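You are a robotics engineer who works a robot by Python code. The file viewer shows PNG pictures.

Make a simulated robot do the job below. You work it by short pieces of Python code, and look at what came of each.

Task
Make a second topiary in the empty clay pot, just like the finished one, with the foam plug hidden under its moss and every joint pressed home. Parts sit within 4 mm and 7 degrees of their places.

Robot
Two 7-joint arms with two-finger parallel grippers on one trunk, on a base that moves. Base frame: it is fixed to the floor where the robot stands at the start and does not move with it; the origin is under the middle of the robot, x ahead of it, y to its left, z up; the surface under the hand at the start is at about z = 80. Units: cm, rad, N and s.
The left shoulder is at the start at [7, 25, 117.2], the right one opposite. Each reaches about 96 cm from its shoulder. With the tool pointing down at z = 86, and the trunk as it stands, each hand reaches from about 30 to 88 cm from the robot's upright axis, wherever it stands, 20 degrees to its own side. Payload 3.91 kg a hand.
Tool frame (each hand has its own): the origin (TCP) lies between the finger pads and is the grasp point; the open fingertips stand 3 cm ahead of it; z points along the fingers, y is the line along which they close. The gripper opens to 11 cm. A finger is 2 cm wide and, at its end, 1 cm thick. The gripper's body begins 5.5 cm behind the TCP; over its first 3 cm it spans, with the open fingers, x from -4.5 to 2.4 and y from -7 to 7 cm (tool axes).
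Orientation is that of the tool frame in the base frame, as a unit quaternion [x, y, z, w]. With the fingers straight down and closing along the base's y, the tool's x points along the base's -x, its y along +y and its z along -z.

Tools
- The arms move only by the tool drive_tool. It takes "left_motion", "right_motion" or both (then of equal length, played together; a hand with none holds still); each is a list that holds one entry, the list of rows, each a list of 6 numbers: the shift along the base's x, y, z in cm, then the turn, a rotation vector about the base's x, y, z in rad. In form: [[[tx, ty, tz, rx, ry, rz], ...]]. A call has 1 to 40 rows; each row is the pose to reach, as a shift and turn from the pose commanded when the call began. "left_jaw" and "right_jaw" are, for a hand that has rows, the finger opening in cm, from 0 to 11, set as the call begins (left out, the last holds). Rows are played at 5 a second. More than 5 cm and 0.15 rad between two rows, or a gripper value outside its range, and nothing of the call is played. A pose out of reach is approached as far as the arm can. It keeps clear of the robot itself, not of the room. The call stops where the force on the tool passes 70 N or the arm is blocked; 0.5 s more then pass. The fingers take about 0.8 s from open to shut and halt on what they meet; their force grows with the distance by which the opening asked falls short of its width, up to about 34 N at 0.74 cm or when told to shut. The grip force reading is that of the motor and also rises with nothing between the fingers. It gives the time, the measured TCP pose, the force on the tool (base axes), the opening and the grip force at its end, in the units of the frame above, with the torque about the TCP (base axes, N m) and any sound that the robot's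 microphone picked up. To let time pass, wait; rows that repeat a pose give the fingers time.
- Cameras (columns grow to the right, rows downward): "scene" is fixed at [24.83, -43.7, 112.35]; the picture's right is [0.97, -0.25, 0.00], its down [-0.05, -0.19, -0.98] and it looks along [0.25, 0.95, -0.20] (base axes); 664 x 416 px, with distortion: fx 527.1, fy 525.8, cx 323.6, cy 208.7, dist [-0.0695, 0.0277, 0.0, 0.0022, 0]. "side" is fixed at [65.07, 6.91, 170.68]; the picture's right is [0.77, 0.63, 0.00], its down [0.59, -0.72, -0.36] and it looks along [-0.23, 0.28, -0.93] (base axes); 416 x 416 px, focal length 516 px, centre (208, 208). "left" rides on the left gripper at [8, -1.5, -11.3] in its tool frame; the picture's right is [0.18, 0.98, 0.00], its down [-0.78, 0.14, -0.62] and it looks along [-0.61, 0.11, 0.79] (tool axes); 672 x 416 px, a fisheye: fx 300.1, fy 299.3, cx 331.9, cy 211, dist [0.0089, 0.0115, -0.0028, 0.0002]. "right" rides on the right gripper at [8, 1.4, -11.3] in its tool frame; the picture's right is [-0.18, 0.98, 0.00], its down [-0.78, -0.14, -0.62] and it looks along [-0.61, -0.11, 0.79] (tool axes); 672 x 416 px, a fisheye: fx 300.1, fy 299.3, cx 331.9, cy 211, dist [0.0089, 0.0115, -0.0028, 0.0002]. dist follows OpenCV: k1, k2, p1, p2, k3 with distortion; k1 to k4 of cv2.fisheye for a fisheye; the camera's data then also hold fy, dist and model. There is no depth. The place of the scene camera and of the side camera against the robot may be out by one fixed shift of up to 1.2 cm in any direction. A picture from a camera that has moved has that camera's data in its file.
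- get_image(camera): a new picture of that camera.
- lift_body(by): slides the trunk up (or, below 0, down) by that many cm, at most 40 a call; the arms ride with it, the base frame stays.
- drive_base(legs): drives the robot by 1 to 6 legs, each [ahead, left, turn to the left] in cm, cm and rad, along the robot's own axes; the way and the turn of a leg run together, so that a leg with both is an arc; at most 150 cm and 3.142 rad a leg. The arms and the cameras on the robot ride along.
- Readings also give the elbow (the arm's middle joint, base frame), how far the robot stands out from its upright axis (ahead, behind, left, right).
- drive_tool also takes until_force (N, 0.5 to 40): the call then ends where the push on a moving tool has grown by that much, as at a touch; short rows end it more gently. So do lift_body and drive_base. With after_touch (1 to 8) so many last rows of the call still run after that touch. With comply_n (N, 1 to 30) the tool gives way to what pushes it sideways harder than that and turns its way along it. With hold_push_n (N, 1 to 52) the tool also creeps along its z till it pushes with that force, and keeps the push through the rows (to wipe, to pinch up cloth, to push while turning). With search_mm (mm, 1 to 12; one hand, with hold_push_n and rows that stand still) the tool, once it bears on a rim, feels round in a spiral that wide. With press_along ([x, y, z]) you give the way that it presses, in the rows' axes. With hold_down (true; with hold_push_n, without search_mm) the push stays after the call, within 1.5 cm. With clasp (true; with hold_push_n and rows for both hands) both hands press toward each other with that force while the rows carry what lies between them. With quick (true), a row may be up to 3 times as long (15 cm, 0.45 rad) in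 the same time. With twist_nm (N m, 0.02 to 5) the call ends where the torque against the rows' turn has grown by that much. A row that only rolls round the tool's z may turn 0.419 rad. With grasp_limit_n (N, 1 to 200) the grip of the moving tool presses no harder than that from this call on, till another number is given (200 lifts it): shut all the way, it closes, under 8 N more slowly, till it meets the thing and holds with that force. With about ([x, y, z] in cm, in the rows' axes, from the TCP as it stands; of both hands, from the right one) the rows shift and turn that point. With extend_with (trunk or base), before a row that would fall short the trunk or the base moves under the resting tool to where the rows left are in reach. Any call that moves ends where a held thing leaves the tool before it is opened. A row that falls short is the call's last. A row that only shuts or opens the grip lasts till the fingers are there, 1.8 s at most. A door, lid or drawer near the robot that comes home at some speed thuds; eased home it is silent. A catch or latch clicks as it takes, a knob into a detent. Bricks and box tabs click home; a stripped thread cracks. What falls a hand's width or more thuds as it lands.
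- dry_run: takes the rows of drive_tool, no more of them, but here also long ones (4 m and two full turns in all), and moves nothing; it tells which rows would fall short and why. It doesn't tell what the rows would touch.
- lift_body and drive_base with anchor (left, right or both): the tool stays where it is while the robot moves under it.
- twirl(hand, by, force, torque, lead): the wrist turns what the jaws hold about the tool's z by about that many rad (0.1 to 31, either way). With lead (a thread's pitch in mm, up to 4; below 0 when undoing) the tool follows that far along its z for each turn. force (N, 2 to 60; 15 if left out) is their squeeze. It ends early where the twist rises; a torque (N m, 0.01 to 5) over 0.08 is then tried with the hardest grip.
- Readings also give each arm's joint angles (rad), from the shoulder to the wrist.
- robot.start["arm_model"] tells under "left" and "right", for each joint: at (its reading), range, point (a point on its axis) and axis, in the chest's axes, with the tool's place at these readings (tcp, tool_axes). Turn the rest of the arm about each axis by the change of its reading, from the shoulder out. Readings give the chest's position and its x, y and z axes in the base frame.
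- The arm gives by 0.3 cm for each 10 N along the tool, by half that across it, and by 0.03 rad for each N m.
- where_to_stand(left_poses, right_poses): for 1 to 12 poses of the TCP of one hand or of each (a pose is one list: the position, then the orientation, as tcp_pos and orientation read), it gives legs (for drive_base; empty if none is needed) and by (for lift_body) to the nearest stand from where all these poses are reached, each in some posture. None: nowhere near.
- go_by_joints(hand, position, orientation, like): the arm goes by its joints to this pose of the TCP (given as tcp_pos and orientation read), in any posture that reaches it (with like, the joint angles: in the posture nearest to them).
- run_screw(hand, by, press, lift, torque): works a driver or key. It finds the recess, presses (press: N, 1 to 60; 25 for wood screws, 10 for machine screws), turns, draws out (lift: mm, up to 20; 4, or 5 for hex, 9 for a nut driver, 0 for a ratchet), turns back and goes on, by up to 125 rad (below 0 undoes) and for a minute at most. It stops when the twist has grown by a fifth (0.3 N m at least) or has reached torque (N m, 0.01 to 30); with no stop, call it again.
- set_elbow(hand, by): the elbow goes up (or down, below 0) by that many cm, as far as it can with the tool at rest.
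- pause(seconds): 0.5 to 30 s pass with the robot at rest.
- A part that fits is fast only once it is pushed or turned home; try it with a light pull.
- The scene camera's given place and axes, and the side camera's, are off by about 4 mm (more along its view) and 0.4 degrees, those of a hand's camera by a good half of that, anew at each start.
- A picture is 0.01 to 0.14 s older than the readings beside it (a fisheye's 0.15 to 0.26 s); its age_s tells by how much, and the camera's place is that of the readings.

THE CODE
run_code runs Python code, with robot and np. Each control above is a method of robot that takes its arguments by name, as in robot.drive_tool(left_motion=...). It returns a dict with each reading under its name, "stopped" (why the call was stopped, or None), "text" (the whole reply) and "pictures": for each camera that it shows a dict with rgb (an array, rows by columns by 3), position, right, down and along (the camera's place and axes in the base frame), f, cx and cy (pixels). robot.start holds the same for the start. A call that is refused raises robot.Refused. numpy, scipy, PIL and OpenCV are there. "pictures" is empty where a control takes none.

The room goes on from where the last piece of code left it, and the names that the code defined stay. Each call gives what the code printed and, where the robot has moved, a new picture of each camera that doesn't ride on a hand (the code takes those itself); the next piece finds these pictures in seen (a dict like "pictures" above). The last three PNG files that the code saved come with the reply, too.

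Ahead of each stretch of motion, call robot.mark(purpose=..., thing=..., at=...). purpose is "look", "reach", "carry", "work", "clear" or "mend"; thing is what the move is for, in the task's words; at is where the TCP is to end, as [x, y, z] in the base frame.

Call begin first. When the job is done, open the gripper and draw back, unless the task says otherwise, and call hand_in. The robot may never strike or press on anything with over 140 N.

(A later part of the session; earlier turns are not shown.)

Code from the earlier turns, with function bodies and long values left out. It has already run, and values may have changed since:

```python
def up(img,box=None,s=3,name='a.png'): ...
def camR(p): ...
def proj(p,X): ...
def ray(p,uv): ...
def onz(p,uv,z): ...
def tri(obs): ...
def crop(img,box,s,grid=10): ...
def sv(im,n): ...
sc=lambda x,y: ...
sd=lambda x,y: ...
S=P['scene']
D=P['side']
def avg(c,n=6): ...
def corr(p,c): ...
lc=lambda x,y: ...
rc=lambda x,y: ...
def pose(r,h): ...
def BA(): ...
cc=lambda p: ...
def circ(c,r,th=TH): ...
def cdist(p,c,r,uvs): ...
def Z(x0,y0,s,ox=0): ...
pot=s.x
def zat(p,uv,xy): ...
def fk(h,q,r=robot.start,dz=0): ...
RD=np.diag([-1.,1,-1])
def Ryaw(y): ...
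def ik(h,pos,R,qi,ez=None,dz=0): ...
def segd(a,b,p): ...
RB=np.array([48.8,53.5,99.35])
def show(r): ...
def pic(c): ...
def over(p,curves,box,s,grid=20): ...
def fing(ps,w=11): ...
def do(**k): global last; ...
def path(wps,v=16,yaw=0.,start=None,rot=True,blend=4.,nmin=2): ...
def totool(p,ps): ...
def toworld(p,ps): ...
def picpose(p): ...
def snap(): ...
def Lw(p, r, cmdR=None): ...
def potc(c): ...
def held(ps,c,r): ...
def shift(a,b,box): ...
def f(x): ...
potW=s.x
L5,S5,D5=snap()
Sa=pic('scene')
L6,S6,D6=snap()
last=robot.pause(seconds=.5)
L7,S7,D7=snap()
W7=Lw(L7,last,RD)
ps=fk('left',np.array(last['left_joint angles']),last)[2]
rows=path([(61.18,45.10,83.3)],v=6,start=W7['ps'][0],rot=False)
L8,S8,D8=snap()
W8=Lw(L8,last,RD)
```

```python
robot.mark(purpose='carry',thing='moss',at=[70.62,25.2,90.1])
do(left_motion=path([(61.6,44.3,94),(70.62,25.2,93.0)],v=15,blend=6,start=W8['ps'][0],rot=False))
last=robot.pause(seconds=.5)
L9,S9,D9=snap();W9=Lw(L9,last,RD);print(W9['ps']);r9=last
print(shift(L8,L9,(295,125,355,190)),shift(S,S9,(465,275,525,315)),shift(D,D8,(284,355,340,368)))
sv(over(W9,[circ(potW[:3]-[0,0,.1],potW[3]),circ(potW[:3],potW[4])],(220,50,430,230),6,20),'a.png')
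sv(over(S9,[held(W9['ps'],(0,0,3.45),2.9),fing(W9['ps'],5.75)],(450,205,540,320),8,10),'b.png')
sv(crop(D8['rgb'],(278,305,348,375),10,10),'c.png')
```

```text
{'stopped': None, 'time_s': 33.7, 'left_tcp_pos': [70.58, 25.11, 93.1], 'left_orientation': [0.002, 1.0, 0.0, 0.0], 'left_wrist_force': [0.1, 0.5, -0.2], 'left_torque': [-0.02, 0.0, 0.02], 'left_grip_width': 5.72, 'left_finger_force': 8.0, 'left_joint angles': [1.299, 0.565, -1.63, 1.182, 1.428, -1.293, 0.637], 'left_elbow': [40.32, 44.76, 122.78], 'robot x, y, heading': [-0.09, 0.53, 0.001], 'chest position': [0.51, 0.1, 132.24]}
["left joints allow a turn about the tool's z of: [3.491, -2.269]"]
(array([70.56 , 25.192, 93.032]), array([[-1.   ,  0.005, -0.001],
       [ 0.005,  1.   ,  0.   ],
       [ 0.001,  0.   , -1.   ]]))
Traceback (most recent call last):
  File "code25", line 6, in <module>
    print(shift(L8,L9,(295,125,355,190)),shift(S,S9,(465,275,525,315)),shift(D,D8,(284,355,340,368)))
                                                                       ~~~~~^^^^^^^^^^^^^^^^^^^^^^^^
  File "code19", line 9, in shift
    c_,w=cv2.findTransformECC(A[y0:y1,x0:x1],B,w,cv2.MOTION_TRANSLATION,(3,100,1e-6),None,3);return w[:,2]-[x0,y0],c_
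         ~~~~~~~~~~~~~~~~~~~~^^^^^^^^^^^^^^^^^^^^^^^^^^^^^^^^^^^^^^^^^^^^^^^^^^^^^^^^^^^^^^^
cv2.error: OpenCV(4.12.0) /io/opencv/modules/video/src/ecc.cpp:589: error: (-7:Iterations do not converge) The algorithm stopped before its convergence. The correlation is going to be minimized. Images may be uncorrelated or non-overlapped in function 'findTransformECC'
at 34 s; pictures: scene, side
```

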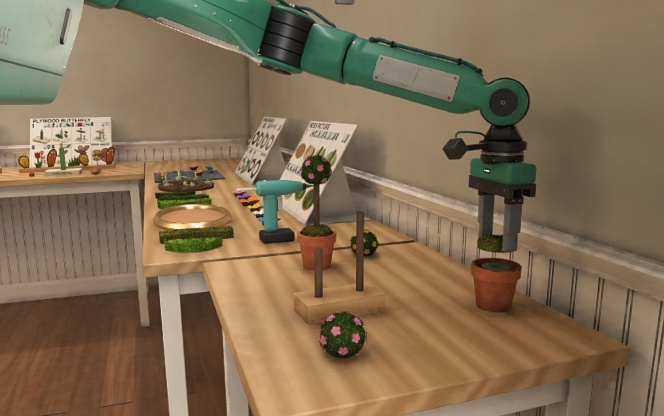

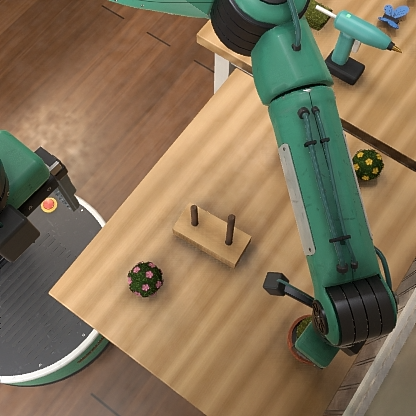

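```python
print(shift(L8,L9,(295,125,355,190)),shift(S,S9,(465,275,525,315)))
sv(over(W9,[circ(potW[:3]-[0,0,.1],potW[3]),circ(potW[:3],potW[4]),circ((potW[0],potW[1],86.68),2.2),held(W9['ps'],(0,0,3.45),2.9),held(W9['ps'],(0,0,2.5),2.9)],(220,50,430,230),6,20),'a.png')
sv(over(S9,[held(W9['ps'],(0,0,3.45),2.9),fing(W9['ps'],5.75)],(450,205,540,320),8,10),'b.png')
sv(np.hstack([crop(p['rgb'],(278,305,348,375),10,10) for p in (D,D8)]),'c.png')
```

```text
(array([-0.045,  0.316]), 0.9558576924391757) (array([0.132, 0.364]), 0.9802516960615283)
at 34 s; pictures: a.png, b.png, c.png
```

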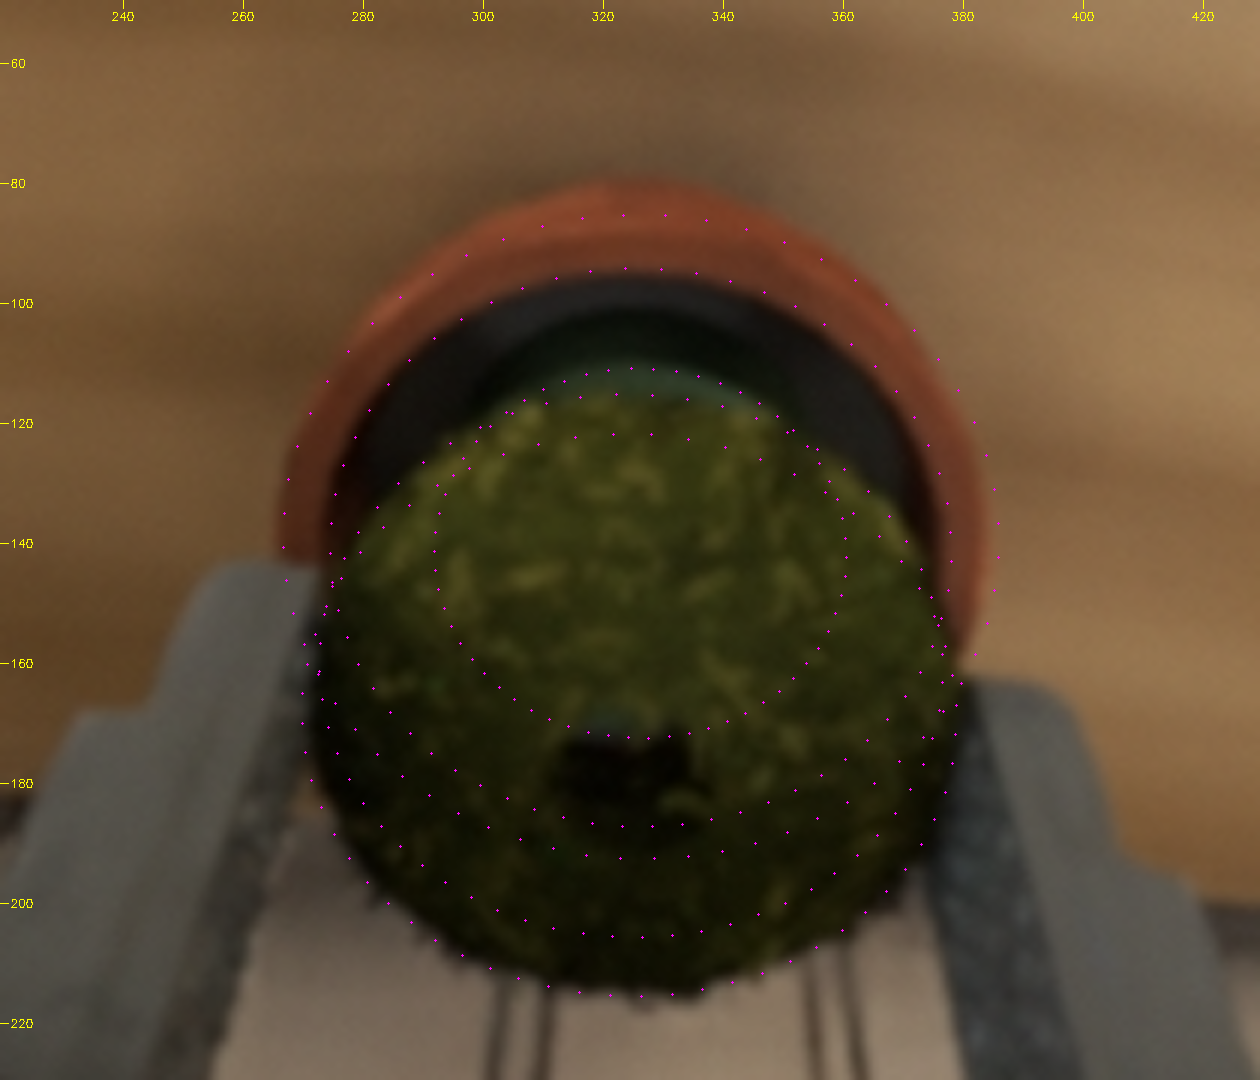

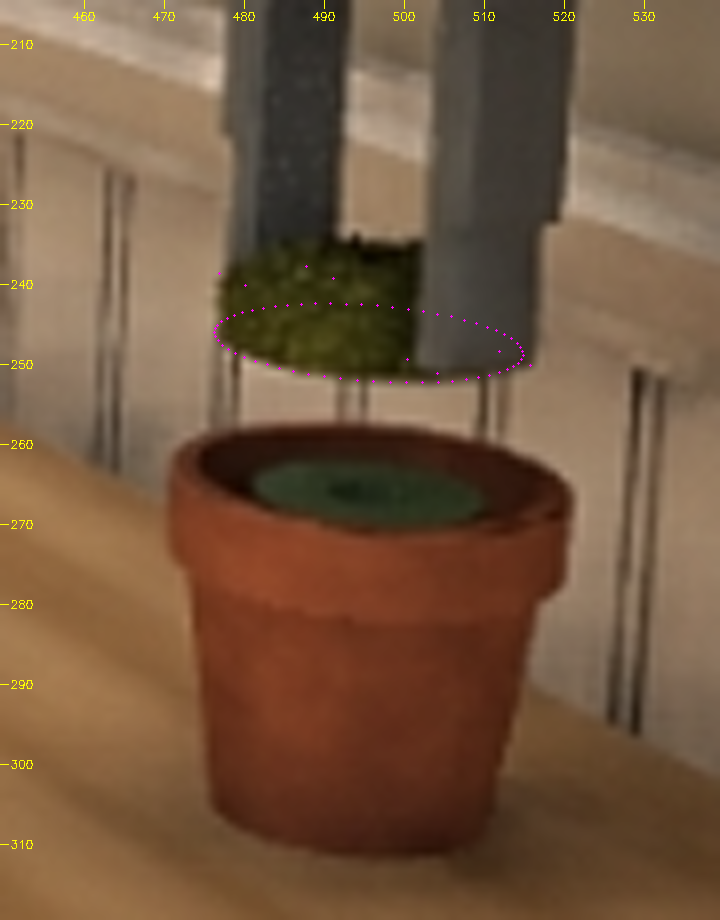

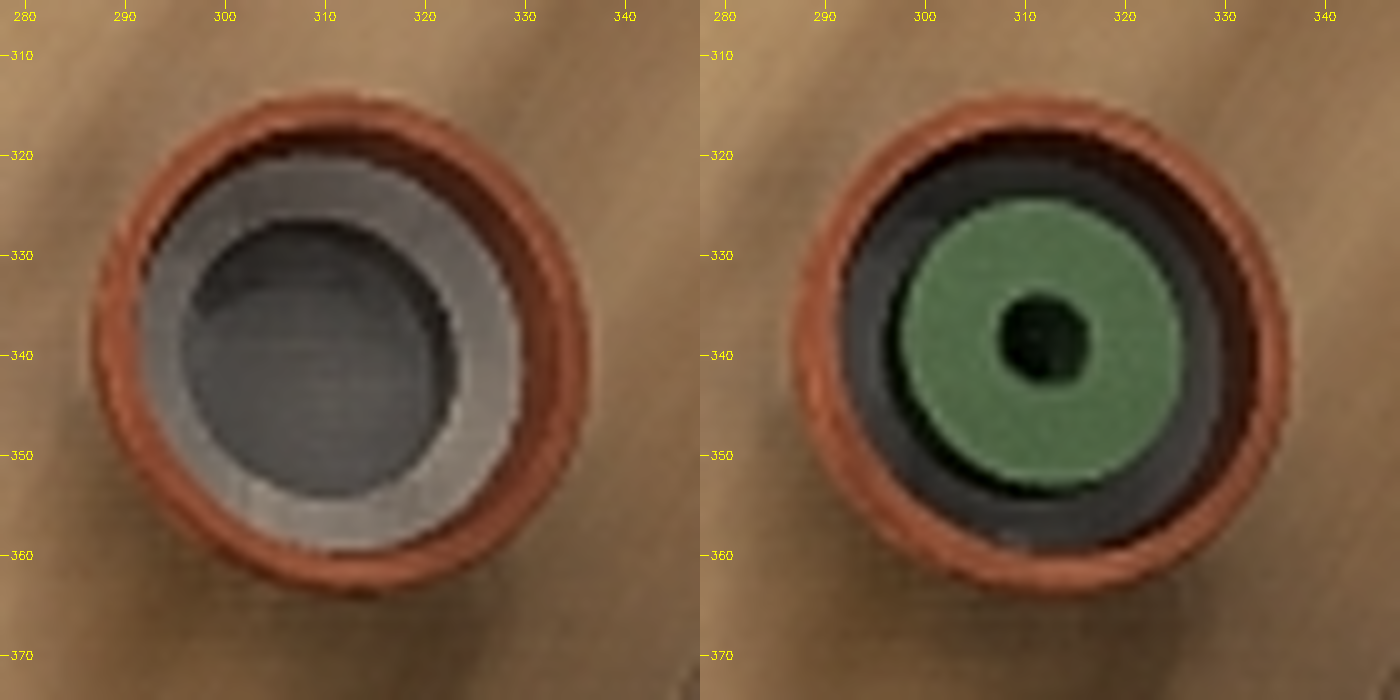

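```python
zs_=[-.5,-1,-1.5,-2,-2.4,-2.7,-2.9,-3.1,-3.3,-3.5,-3.7]
do(left_motion=[[[.03*min(1,(i+1)/3),-.02*min(1,(i+1)/3),z,0,0,0] for i,z in enumerate(zs_)]],until_force=3)
L10,S10,D10=snap();W10=Lw(L10,last,RD);print(W10['ps'][0])
print(shift(L9,L10,(295,125,355,190)))
sv(over(W10,[circ(potW[:3]-[0,0,.1],potW[3]),circ(potW[:3],potW[4])],(220,70,430,250),6,20),'a.png')
sv(crop(S10['rgb'],(450,205,540,320),8,10),'b.png')
```

```text
{'stopped': "stopped in row 10 (left hand): the force on the tool changed by as much as was asked; the commanded pose now lies on the row's line, as far along as the tool got", 'time_s': 36.7, 'left_tcp_pos': [70.72, 25.08, 90.02], 'left_orientation': [0.004, 1.0, 0.0, 0.0], 'left_wrist_force': [-0.6, 0.7, 1.0], 'left_torque': [0.01, 0.03, 0.03], 'left_grip_width': 5.72, 'left_finger_force': 7.5, 'left_joint angles': [1.265, 0.536, -1.653, 1.126, 1.426, -1.243, 0.618], 'left_elbow': [40.76, 43.83, 121.36], 'robot x, y, heading': [-0.09, 0.53, 0.001], 'chest position': [0.5, 0.11, 132.27]}
["left joints allow a turn about the tool's z of: [3.491, -2.443]", "stopped in row 10 (left hand): the force on the tool changed by as much as was asked; the commanded pose now lies on the row's line, as far along as the tool got"]
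[70.709 25.123 89.963]
(array([ 0.116, -0.089]), 0.965102424706474)
at 37 s; pictures: scene, side, a.png, b.png
```

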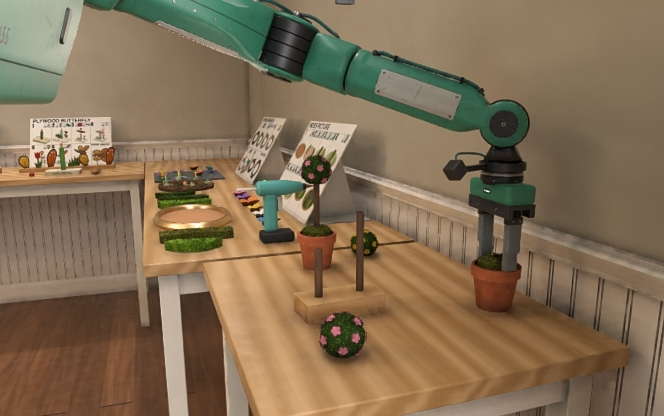

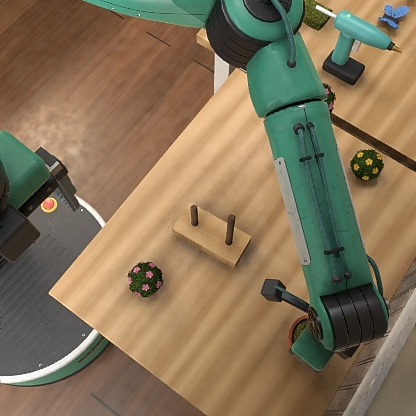

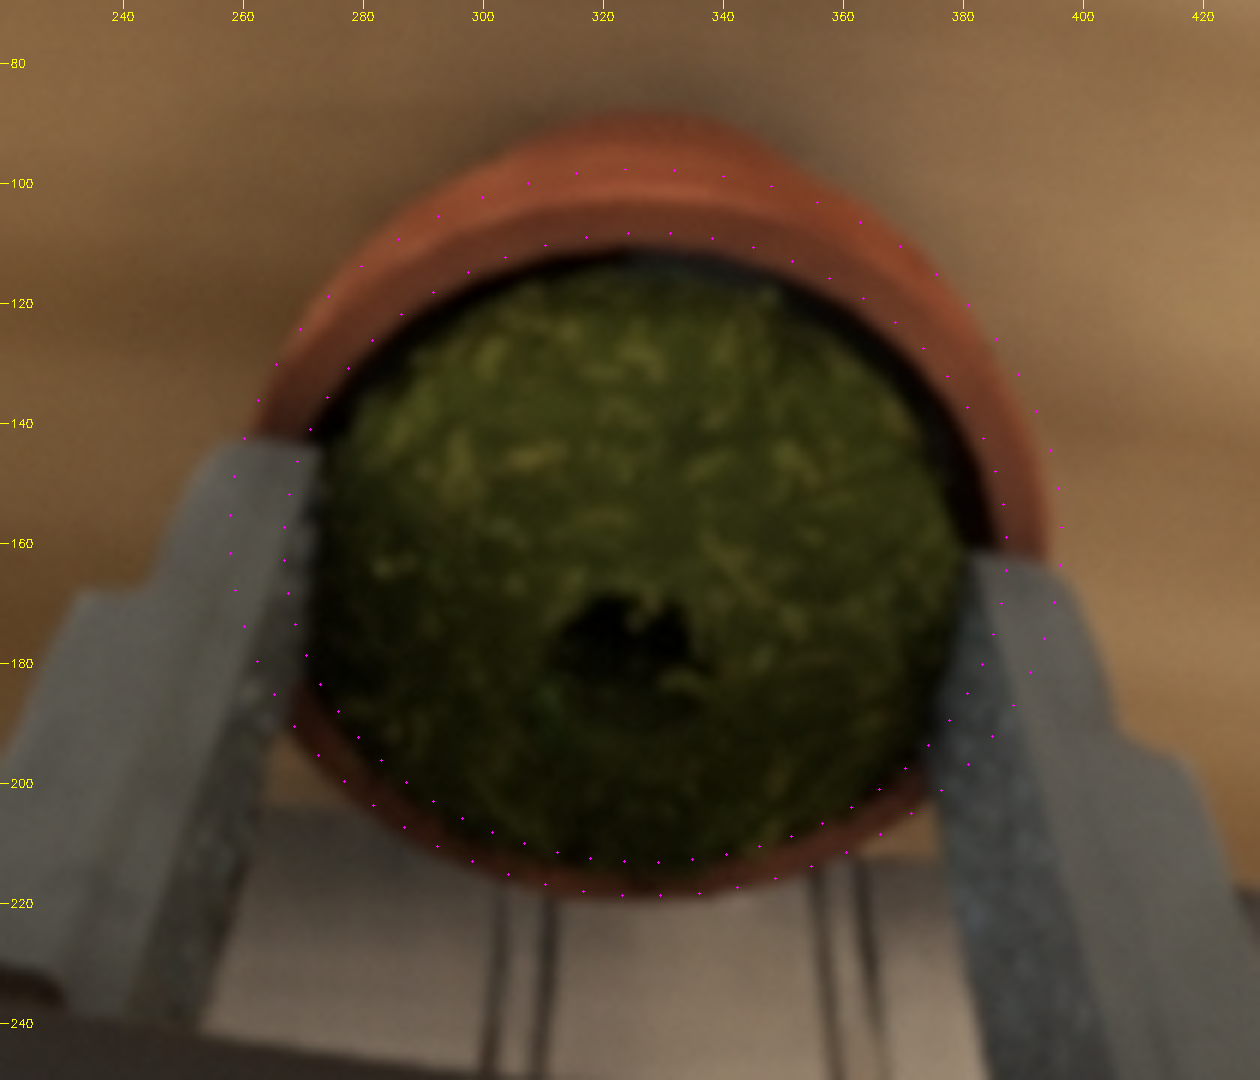

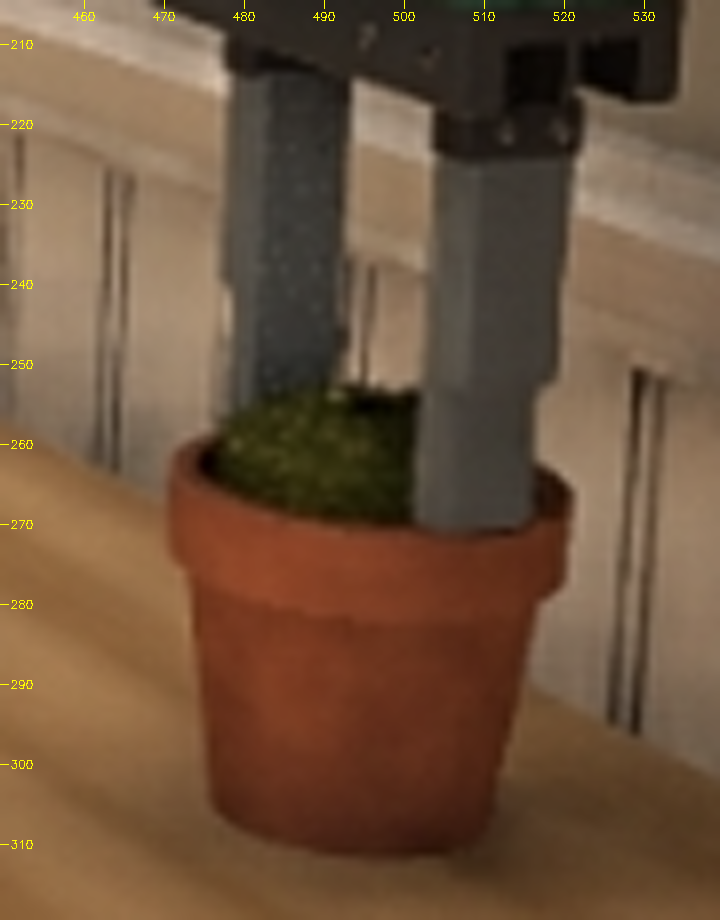

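```python
robot.mark(purpose='clear',thing='moss',at=[70.7,25.15,92.1])
do(left_motion=[[[0,0,0,0,0,0],[0,0,.05,0,0,0],[0,0,.5,0,0,0],[0,.03,1.5,0,0,0],[0,.05,2.1,0,0,0]]],left_jaw=6.7)
L11,S11,D11=snap()
robot.mark(purpose='work',thing='moss',at=[70.7,25.15,91.3])
assert last['left_tcp_pos'][2]>91.8
do(left_motion=[[[0,0,0,0,0,0],[0,0,0,0,0,0],[0,0,-.05,0,0,0]]+[[0,0,-.05-.2*i,0,0,0] for i in range(1,9)]],left_jaw=1.5,until_force=3,grasp_limit_n=200)
do(left_motion=[[[0,0,0,0,0,0]]*5],hold_push_n=15)
L12,S12,D12=snap()
sv(np.hstack([crop(p['rgb'],(240,70,410,250),4,20) for p in (L11,L12)]),'a.png')
sv(np.hstack([crop(p['rgb'],(465,235,525,315),8,10) for p in (S11,S12)]),'b.png')
```

```text
{'stopped': None, 'time_s': 38.6, 'left_tcp_pos': [70.61, 25.11, 92.18], 'left_orientation': [0.003, 1.0, 0.0, 0.001], 'left_wrist_force': [1.1, 0.0, 0.4], 'left_torque': [0.05, -0.04, 0.01], 'left_grip_width': 6.71, 'left_finger_force': 0.1, 'left_joint angles': [1.29, 0.555, -1.639, 1.164, 1.429, -1.276, 0.632], 'left_elbow': [40.54, 44.28, 122.63], 'robot x, y, heading': [-0.09, 0.53, 0.001], 'chest position': [0.51, 0.11, 132.28]}
["left joints allow a turn about the tool's z of: [3.491, -2.443]"]
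{'stopped': "stopped in row 9 (left hand): the force on the tool changed by as much as was asked; the commanded pose now lies on the row's line, as far along as the tool got", 'time_s': 41.5, 'left_tcp_pos': [70.63, 25.09, 91.38], 'left_orientation': [0.002, 1.0, 0.0, 0.003], 'left_wrist_force': [-0.5, 0.3, 0.2], 'left_torque': [-0.01, 0.01, -0.01], 'left_grip_width': 1.46, 'left_finger_force': 0.1, 'left_joint angles': [1.276, 0.553, -1.637, 1.157, 1.417, -1.26, 0.63], 'left_elbow': [40.5, 44.11, 122.36], 'robot x, y, heading': [-0.09, 0.53, 0.001], 'chest position': [0.49, 0.11, 132.27]}
["left joints allow a turn about the tool's z of: [3.491, -2.443]", "stopped in row 9 (left hand): the force on the tool changed by as much as was asked; the commanded pose now lies on the row's line, as far along as the tool got"]
{'stopped': None, 'time_s': 42.6, 'left_tcp_pos': [70.63, 25.09, 91.35], 'left_orientation': [0.002, 1.0, -0.001, 0.005], 'left_wrist_force': [-4.4, 1.4, 15.4], 'left_mean force': [-2.2, 0.89, 11.49], 'left_torque': [-0.04, 0.13, -0.02], 'left_grip_width': 1.46, 'left_finger_force': 0.2, 'left_joint angles': [1.271, 0.548, -1.634, 1.143, 1.417, -1.258, 0.623], 'left_elbow': [40.63, 44.35, 121.85], 'robot x, y, heading': [-0.09, 0.53, 0.001], 'chest position': [0.31, -0.02, 132.28]}
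["left joints allow a turn about the tool's z of: [3.491, -2.443]"]
at 43 s; pictures: scene, side, a.png, b.png
```

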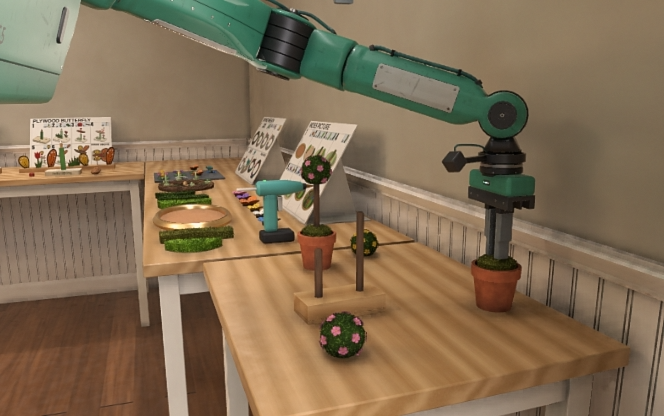

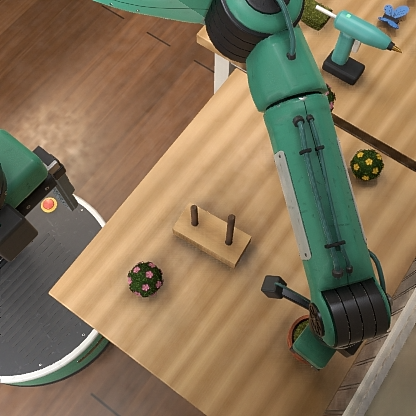

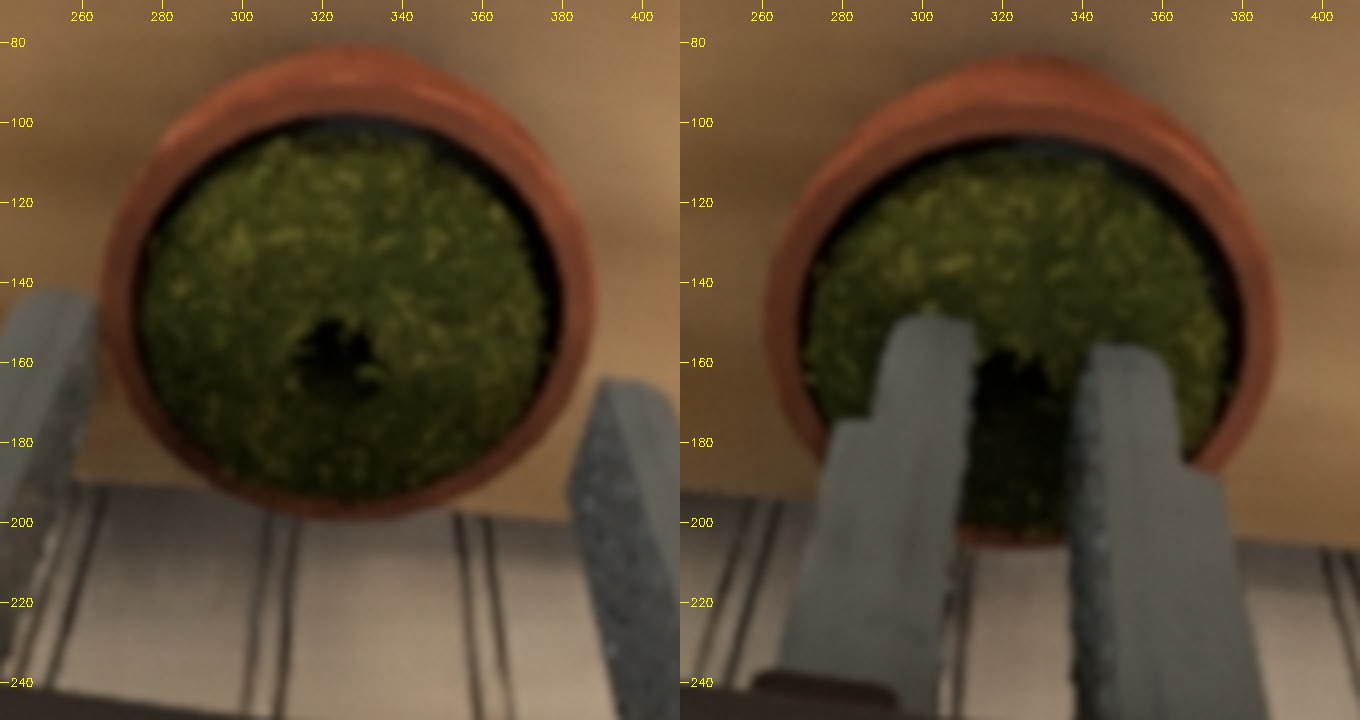

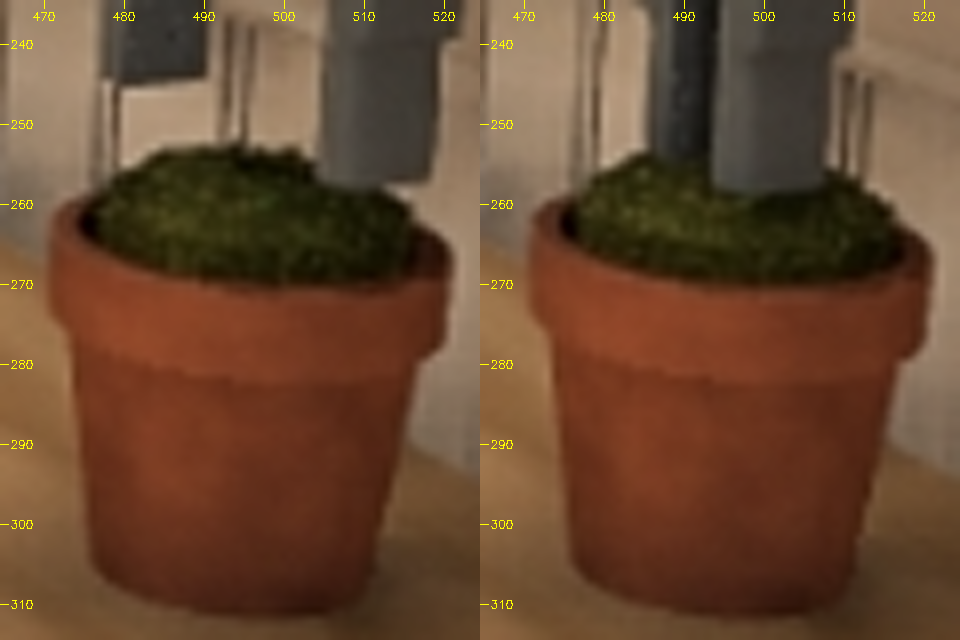

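```python
robot.mark(purpose='reach',thing='long stem',at=[49.9,30.48,93.0])
t=np.array(last['left_tcp_pos'])
do(left_motion=path([(t[0]-.3,t[1],101.5),(49.92,30.45,100.8)],v=16,blend=8,start=t-[0,0,.65],rot=False))
last=robot.pause(seconds=.5)
L13,S13,D13=snap();W13=Lw(L13,last,RD);print(W13['ps']);r13=last
sv(over(W13,[circ((49.92,30.47,95.4),.58),circ((49.92,30.47,82.85),.58),circ((43.02,29.45,90.3),.58),circ((43.02,29.45,82.85),.58)],(260,10,390,190),6,20),'a.png')
sv(over(S13,[fing(W13['ps'],1.5),circ((49.92,30.47,95.4),.58),circ((49.92,30.47,82.85),.58)],(325,160,395,300),8,10),'b.png')
sv(crop(D13['rgb'],(278,305,348,375),10,10),'c.png')
```

```text
{'stopped': None, 'time_s': 45.5, 'left_tcp_pos': [49.87, 30.48, 100.63], 'left_orientation': [0.003, 1.0, 0.0, 0.003], 'left_wrist_force': [-0.3, -0.2, -0.5], 'left_torque': [0.01, 0.02, -0.02], 'left_grip_width': 1.46, 'left_finger_force': 0.1, 'left_joint angles': [1.339, 1.07, -1.637, 2.016, 1.342, -1.375, 0.967], 'left_elbow': [27.3, 58.89, 127.5], 'robot x, y, heading': [-0.09, 0.53, 0.001], 'chest position': [0.46, 0.2, 132.39]}
["left joints allow a turn about the tool's z of: [4.014, -2.094]"]
(array([ 49.893,  30.468, 100.572]), array([[-1.   ,  0.004,  0.002],
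       [ 0.004,  1.   ,  0.001],
       [-0.002,  0.001, -1.   ]]))
at 46 s; pictures: scene, side, a.png, b.png, c.png
```

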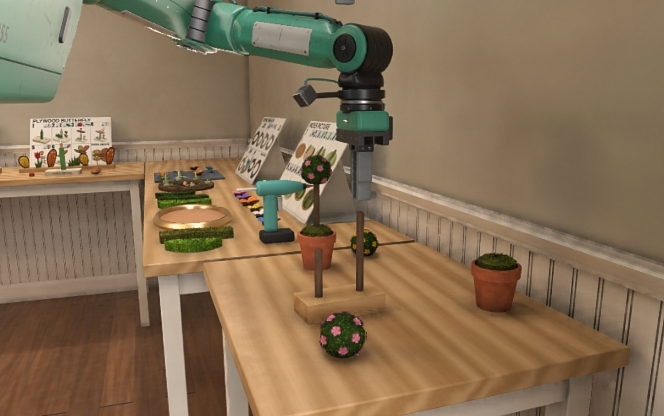

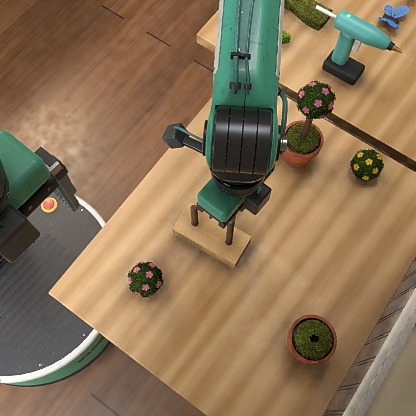

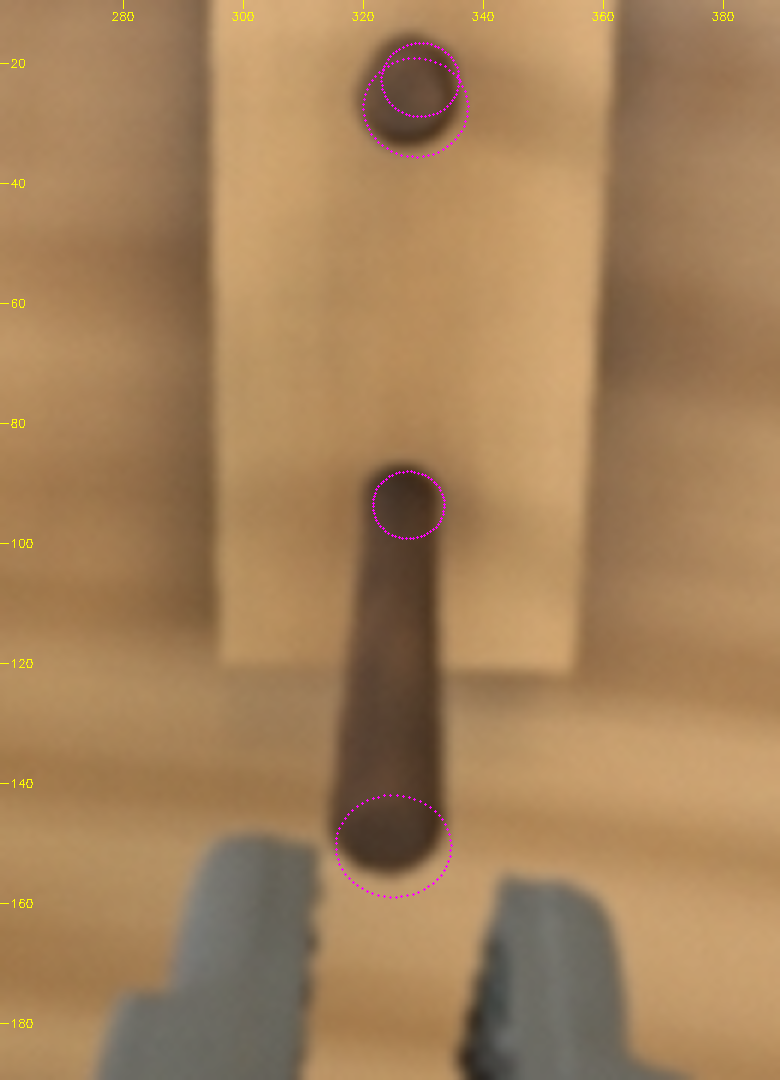

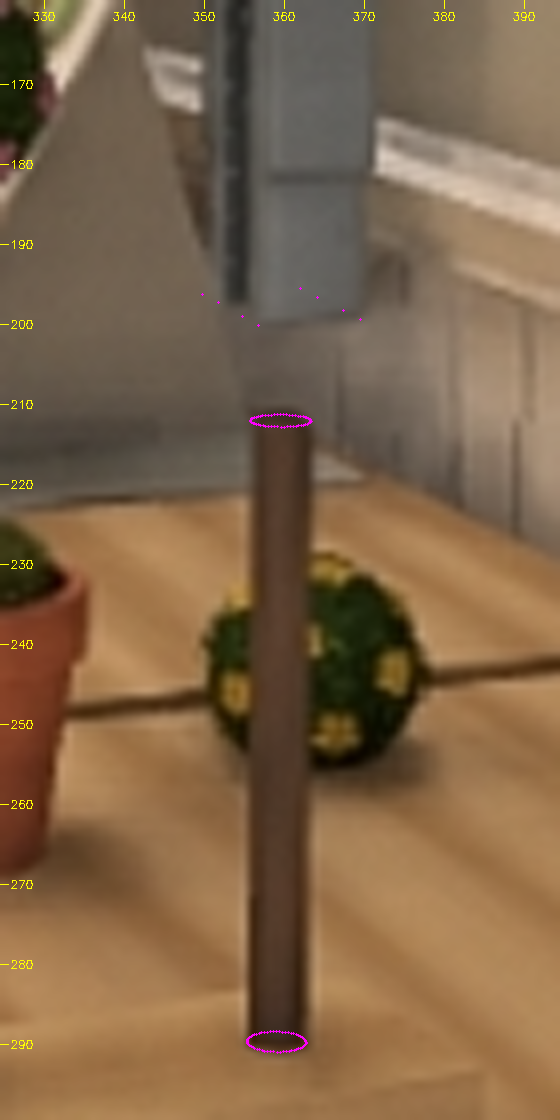

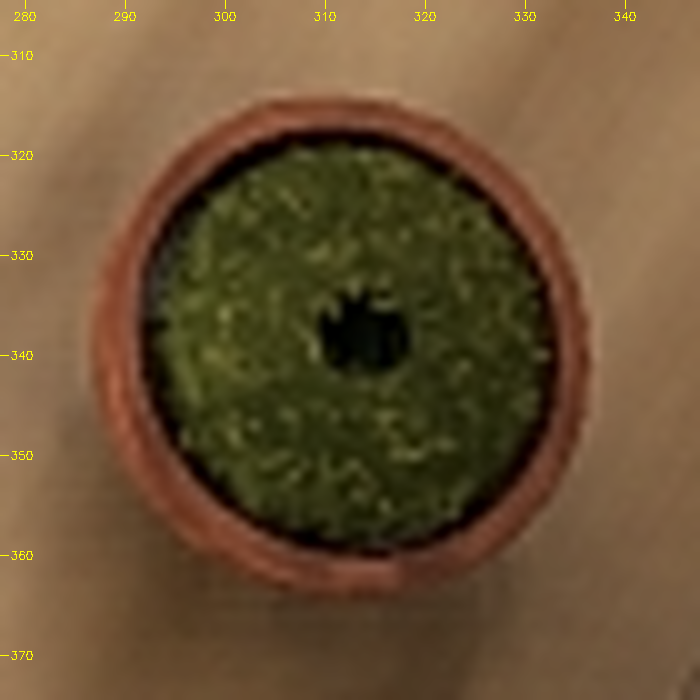

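```python
do(left_motion=path([(49.84,30.42,93.0)],v=7,start=W13['ps'][0],rot=False),left_jaw=3.2)
do(left_motion=[[[0,0,0,0,0,0]]],left_jaw=0,grasp_limit_n=200)
L14,S14,D14=snap();W14=Lw(L14,last,RD);print(W14['ps']);r14=last
sv(over(W14,[held(W14['ps'],(0,0,-2.4),.58),held(W14['ps'],(0,0,10.15),.58)],(260,90,390,290),5,20),'a.png')
sv(over(S14,[fing(W14['ps'],1.15),circ((49.92,30.47,82.85),.58)],(325,180,395,320),8,10),'b.png')
```

```text
{'stopped': None, 'time_s': 47.9, 'left_tcp_pos': [49.93, 30.41, 93.06], 'left_orientation': [0.003, 1.0, 0.0, 0.001], 'left_wrist_force': [0.0, -0.5, -0.1], 'left_torque': [-0.03, -0.01, 0.01], 'left_grip_width': 3.13, 'left_finger_force': 0.1, 'left_joint angles': [1.237, 1.021, -1.703, 1.93, 1.241, -1.246, 0.97], 'left_elbow': [28.47, 58.11, 124.61], 'robot x, y, heading': [-0.09, 0.53, 0.001], 'chest position': [0.56, 0.19, 132.28]}
["left joints allow a turn about the tool's z of: [4.014, -2.094]"]
{'stopped': None, 'time_s': 48.5, 'left_tcp_pos': [50.04, 30.55, 93.13], 'left_orientation': [0.003, 1.0, -0.001, 0.0], 'left_wrist_force': [0.1, -0.1, 0.2], 'left_mean force': [-0.28, 0.2, -0.13], 'left_torque': [-0.05, 0.01, -0.01], 'left_grip_width': 1.08, 'left_finger_force': 33.5, 'left_joint angles': [1.237, 1.019, -1.703, 1.927, 1.244, -1.246, 0.969], 'left_elbow': [28.17, 58.28, 124.56], 'robot x, y, heading': [-0.09, 0.53, 0.001], 'chest position': [0.56, 0.19, 132.28]}
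["left joints allow a turn about the tool's z of: [4.014, -2.094]"]
(array([49.998, 30.557, 93.05 ]), array([[-1.   ,  0.004,  0.   ],
       [ 0.004,  1.   , -0.001],
       [-0.   , -0.001, -1.   ]]))
at 49 s; pictures: scene, side, a.png, b.png
```

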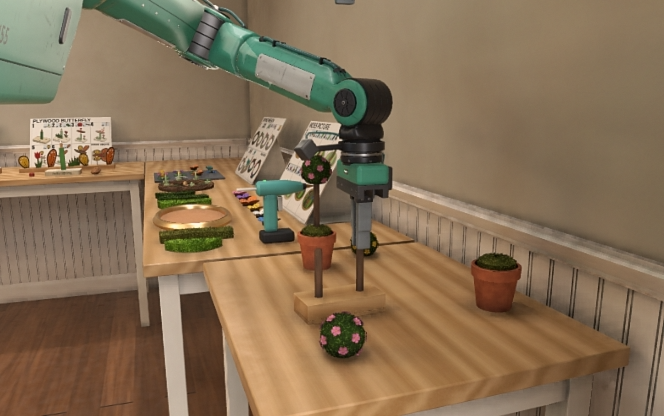

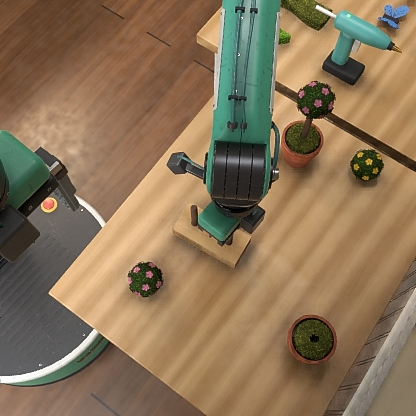

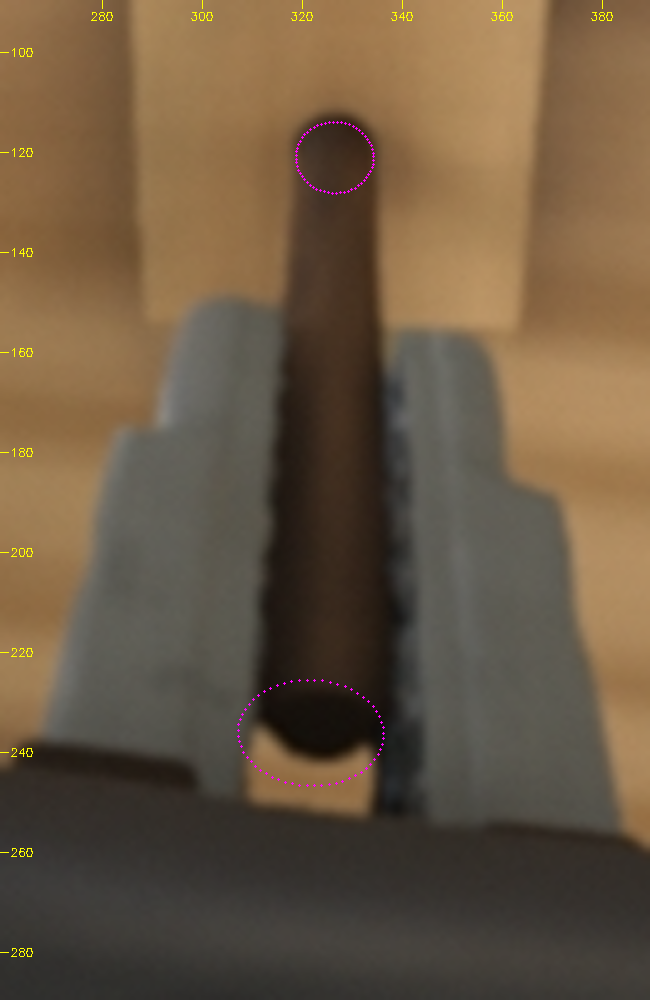

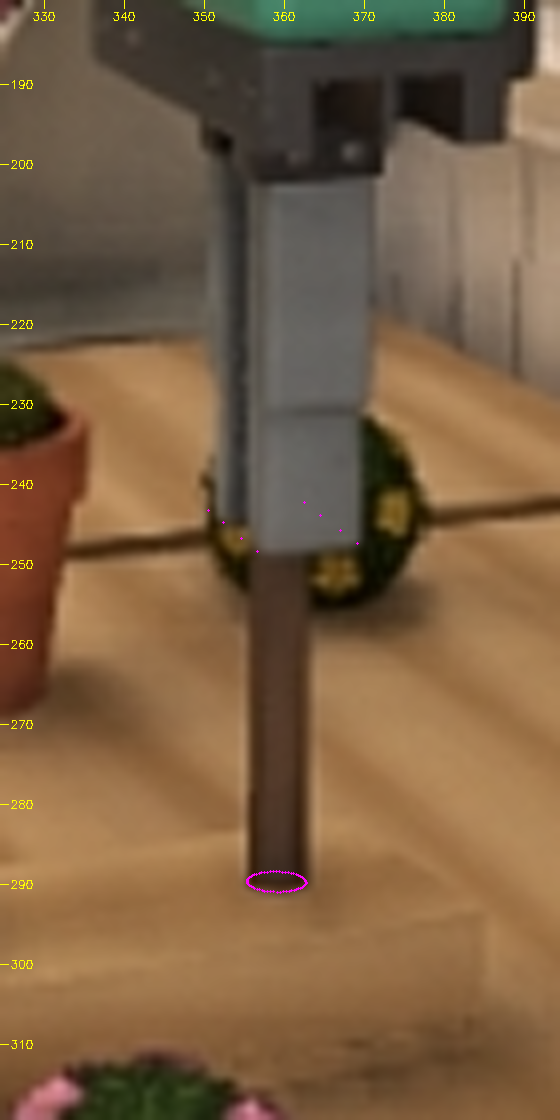

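```python
robot.mark(purpose='carry',thing='long stem',at=[70.75,25.15,96.3])
do(left_motion=[[[0,0,z,0,0,0] for z in (.3,1.0,2.0,3.1,4.2)]])
S15=pic('scene');b=shift(S14,S15,(292,290,345,312));print(b)
assert np.abs(b[0]).max()<1
t=np.array(last['left_tcp_pos'])
do(left_motion=path([(t[0]+1.5,t[1]-.3,103.6),(70.75,25.15,102.4)],v=16,blend=7,rot=False))
last=robot.pause(seconds=.5)
L15,S15,D15=snap();W15=Lw(L15,last,RD);print(W15['ps']);r15=last
potW[:2]=[70.65,25.18]
sv(over(W15,[held(W15['ps'],(0,0,12.6),.58),circ(potW[:3]-[0,0,.1],potW[3]),circ(potW[:3],potW[4])],(265,45,385,185),8,20),'a.png')
sv(over(S15,[fing(W15['ps'],1.15),held(W15['ps'],(0,0,12.6),.58)],(460,170,535,290),9,10),'b.png')
```

```text
{'stopped': None, 'time_s': 49.9, 'left_tcp_pos': [49.91, 30.45, 97.29], 'left_orientation': [0.003, 1.0, -0.001, 0.001], 'left_wrist_force': [-0.7, -0.5, -0.5], 'left_torque': [0.03, 0.02, -0.01], 'left_grip_width': 1.08, 'left_finger_force': 33.9, 'left_joint angles': [1.29, 1.052, -1.662, 1.983, 1.299, -1.321, 0.965], 'left_elbow': [27.9, 58.8, 126.07], 'robot x, y, heading': [-0.09, 0.53, 0.001], 'chest position': [0.54, 0.19, 132.28]}
["left joints allow a turn about the tool's z of: [4.014, -2.094]"]
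(array([-0.376, -0.079]), 0.9857477414380637)
{'stopped': None, 'time_s': 52.6, 'left_tcp_pos': [70.72, 25.22, 102.55], 'left_orientation': [0.002, 1.0, 0.001, 0.002], 'left_wrist_force': [-0.1, 0.1, -0.2], 'left_torque': [-0.02, 0.06, 0.03], 'left_grip_width': 1.08, 'left_finger_force': 33.7, 'left_joint angles': [1.41, 0.616, -1.58, 1.29, 1.464, -1.433, 0.675], 'left_elbow': [40.57, 46.53, 127.03], 'robot x, y, heading': [-0.09, 0.53, 0.001], 'chest position': [0.49, 0.21, 132.3]}
["left joints allow a turn about the tool's z of: [3.665, -2.269]"]
(array([ 70.702,  25.271, 102.498]), array([[-1.   ,  0.003,  0.002],
       [ 0.003,  1.   ,  0.002],
       [-0.002,  0.002, -1.   ]]))
at 53 s; pictures: scene, side, a.png, b.png
```

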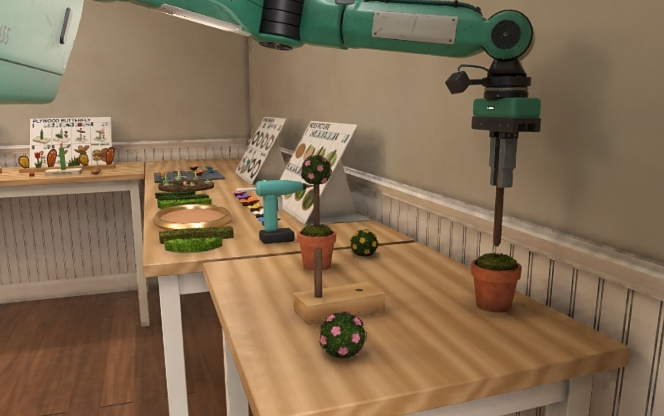

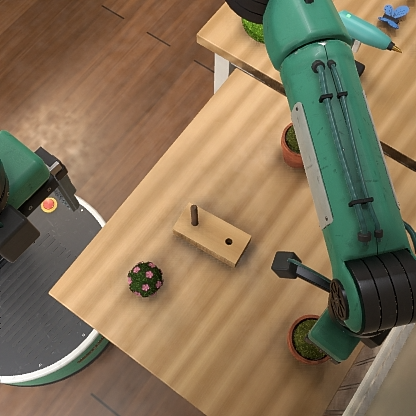

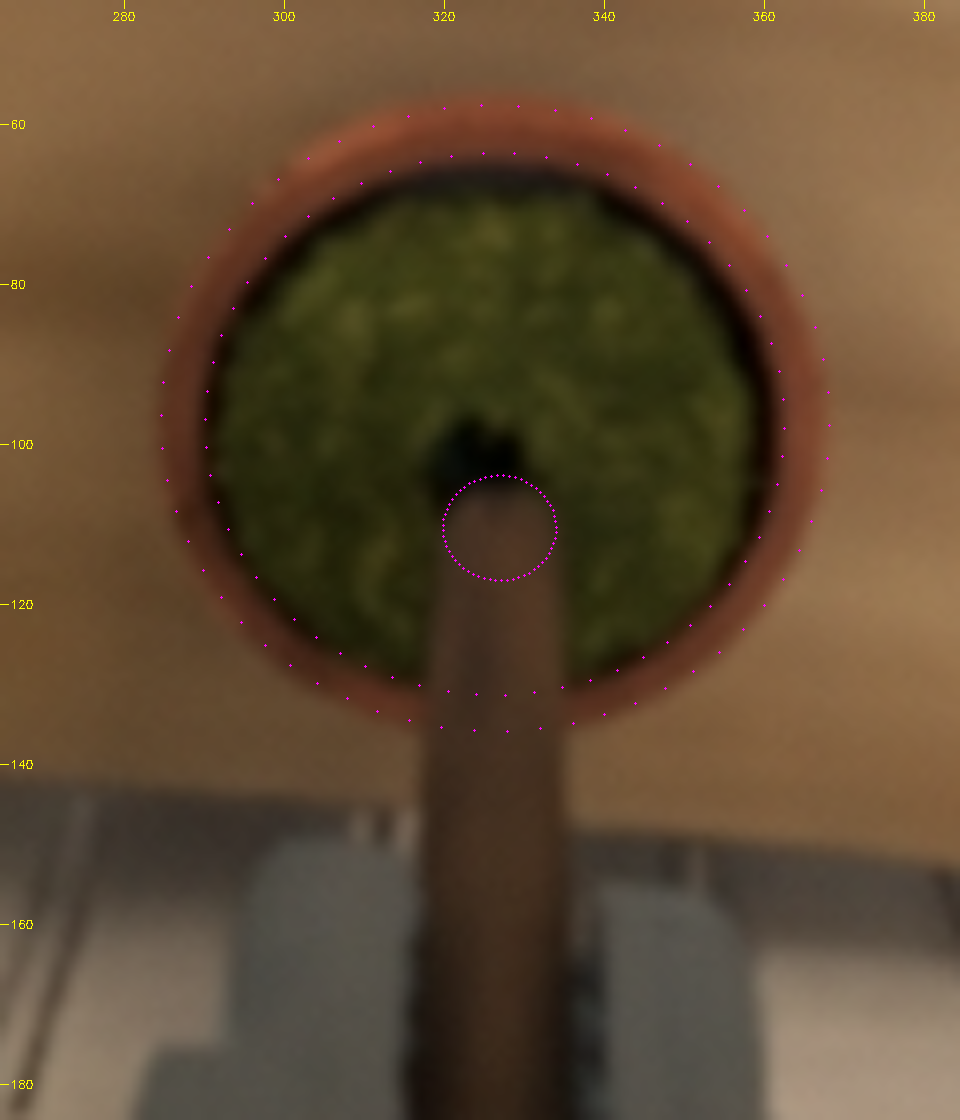

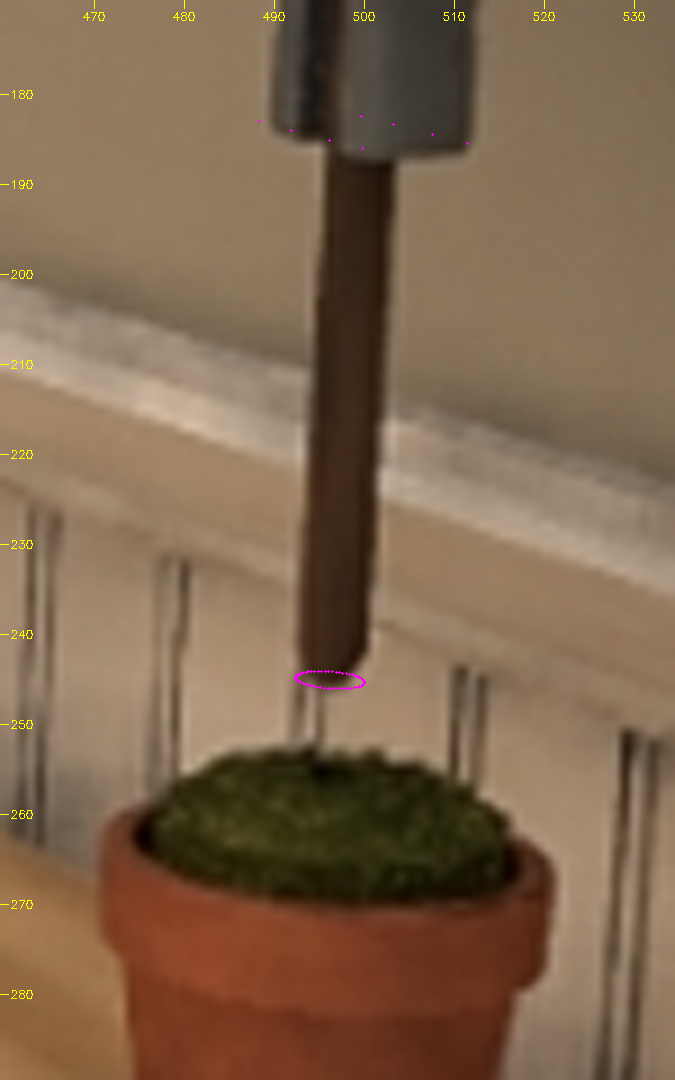

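```python
zs_=list(-np.arange(1,12)*.5)+[-5.8,-6.1,-6.4,-6.7,-7.0,-7.3,-7.6]
do(left_motion=[[[-.03*min(1,(i+1)/2),-.1*min(1,(i+1)/2),float(z),0,0,0] for i,z in enumerate(zs_)]],until_force=4)
L16,S16,D16=snap();W16=Lw(L16,last,RD);print(W16['ps'][0])
sv(crop(L16['rgb'],(255,55,395,265),5,20),'a.png')
sv(crop(S16['rgb'],(460,190,535,320),8,10),'b.png')
```

```text
{'stopped': "stopped in row 15 (left hand): the force on the tool changed by as much as was asked; the commanded pose now lies on the row's line, as far along as the tool got", 'time_s': 56.6, 'left_tcp_pos': [70.64, 25.06, 96.28], 'left_orientation': [0.002, 1.0, 0.001, 0.001], 'left_wrist_force': [0.6, 0.7, -0.9], 'left_torque': [0.0, -0.03, -0.01], 'left_grip_width': 1.08, 'left_finger_force': 34.4, 'left_joint angles': [1.333, 0.585, -1.606, 1.227, 1.428, -1.344, 0.658], 'left_elbow': [40.45, 45.35, 123.95], 'robot x, y, heading': [-0.09, 0.53, 0.001], 'chest position': [0.54, 0.23, 132.3]}
["left joints allow a turn about the tool's z of: [3.665, -2.269]", 'heard: snap', "stopped in row 15 (left hand): the force on the tool changed by as much as was asked; the commanded pose now lies on the row's line, as far along as the tool got"]
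[70.676 25.119 96.286]
at 57 s; pictures: scene, side, a.png, b.png
```

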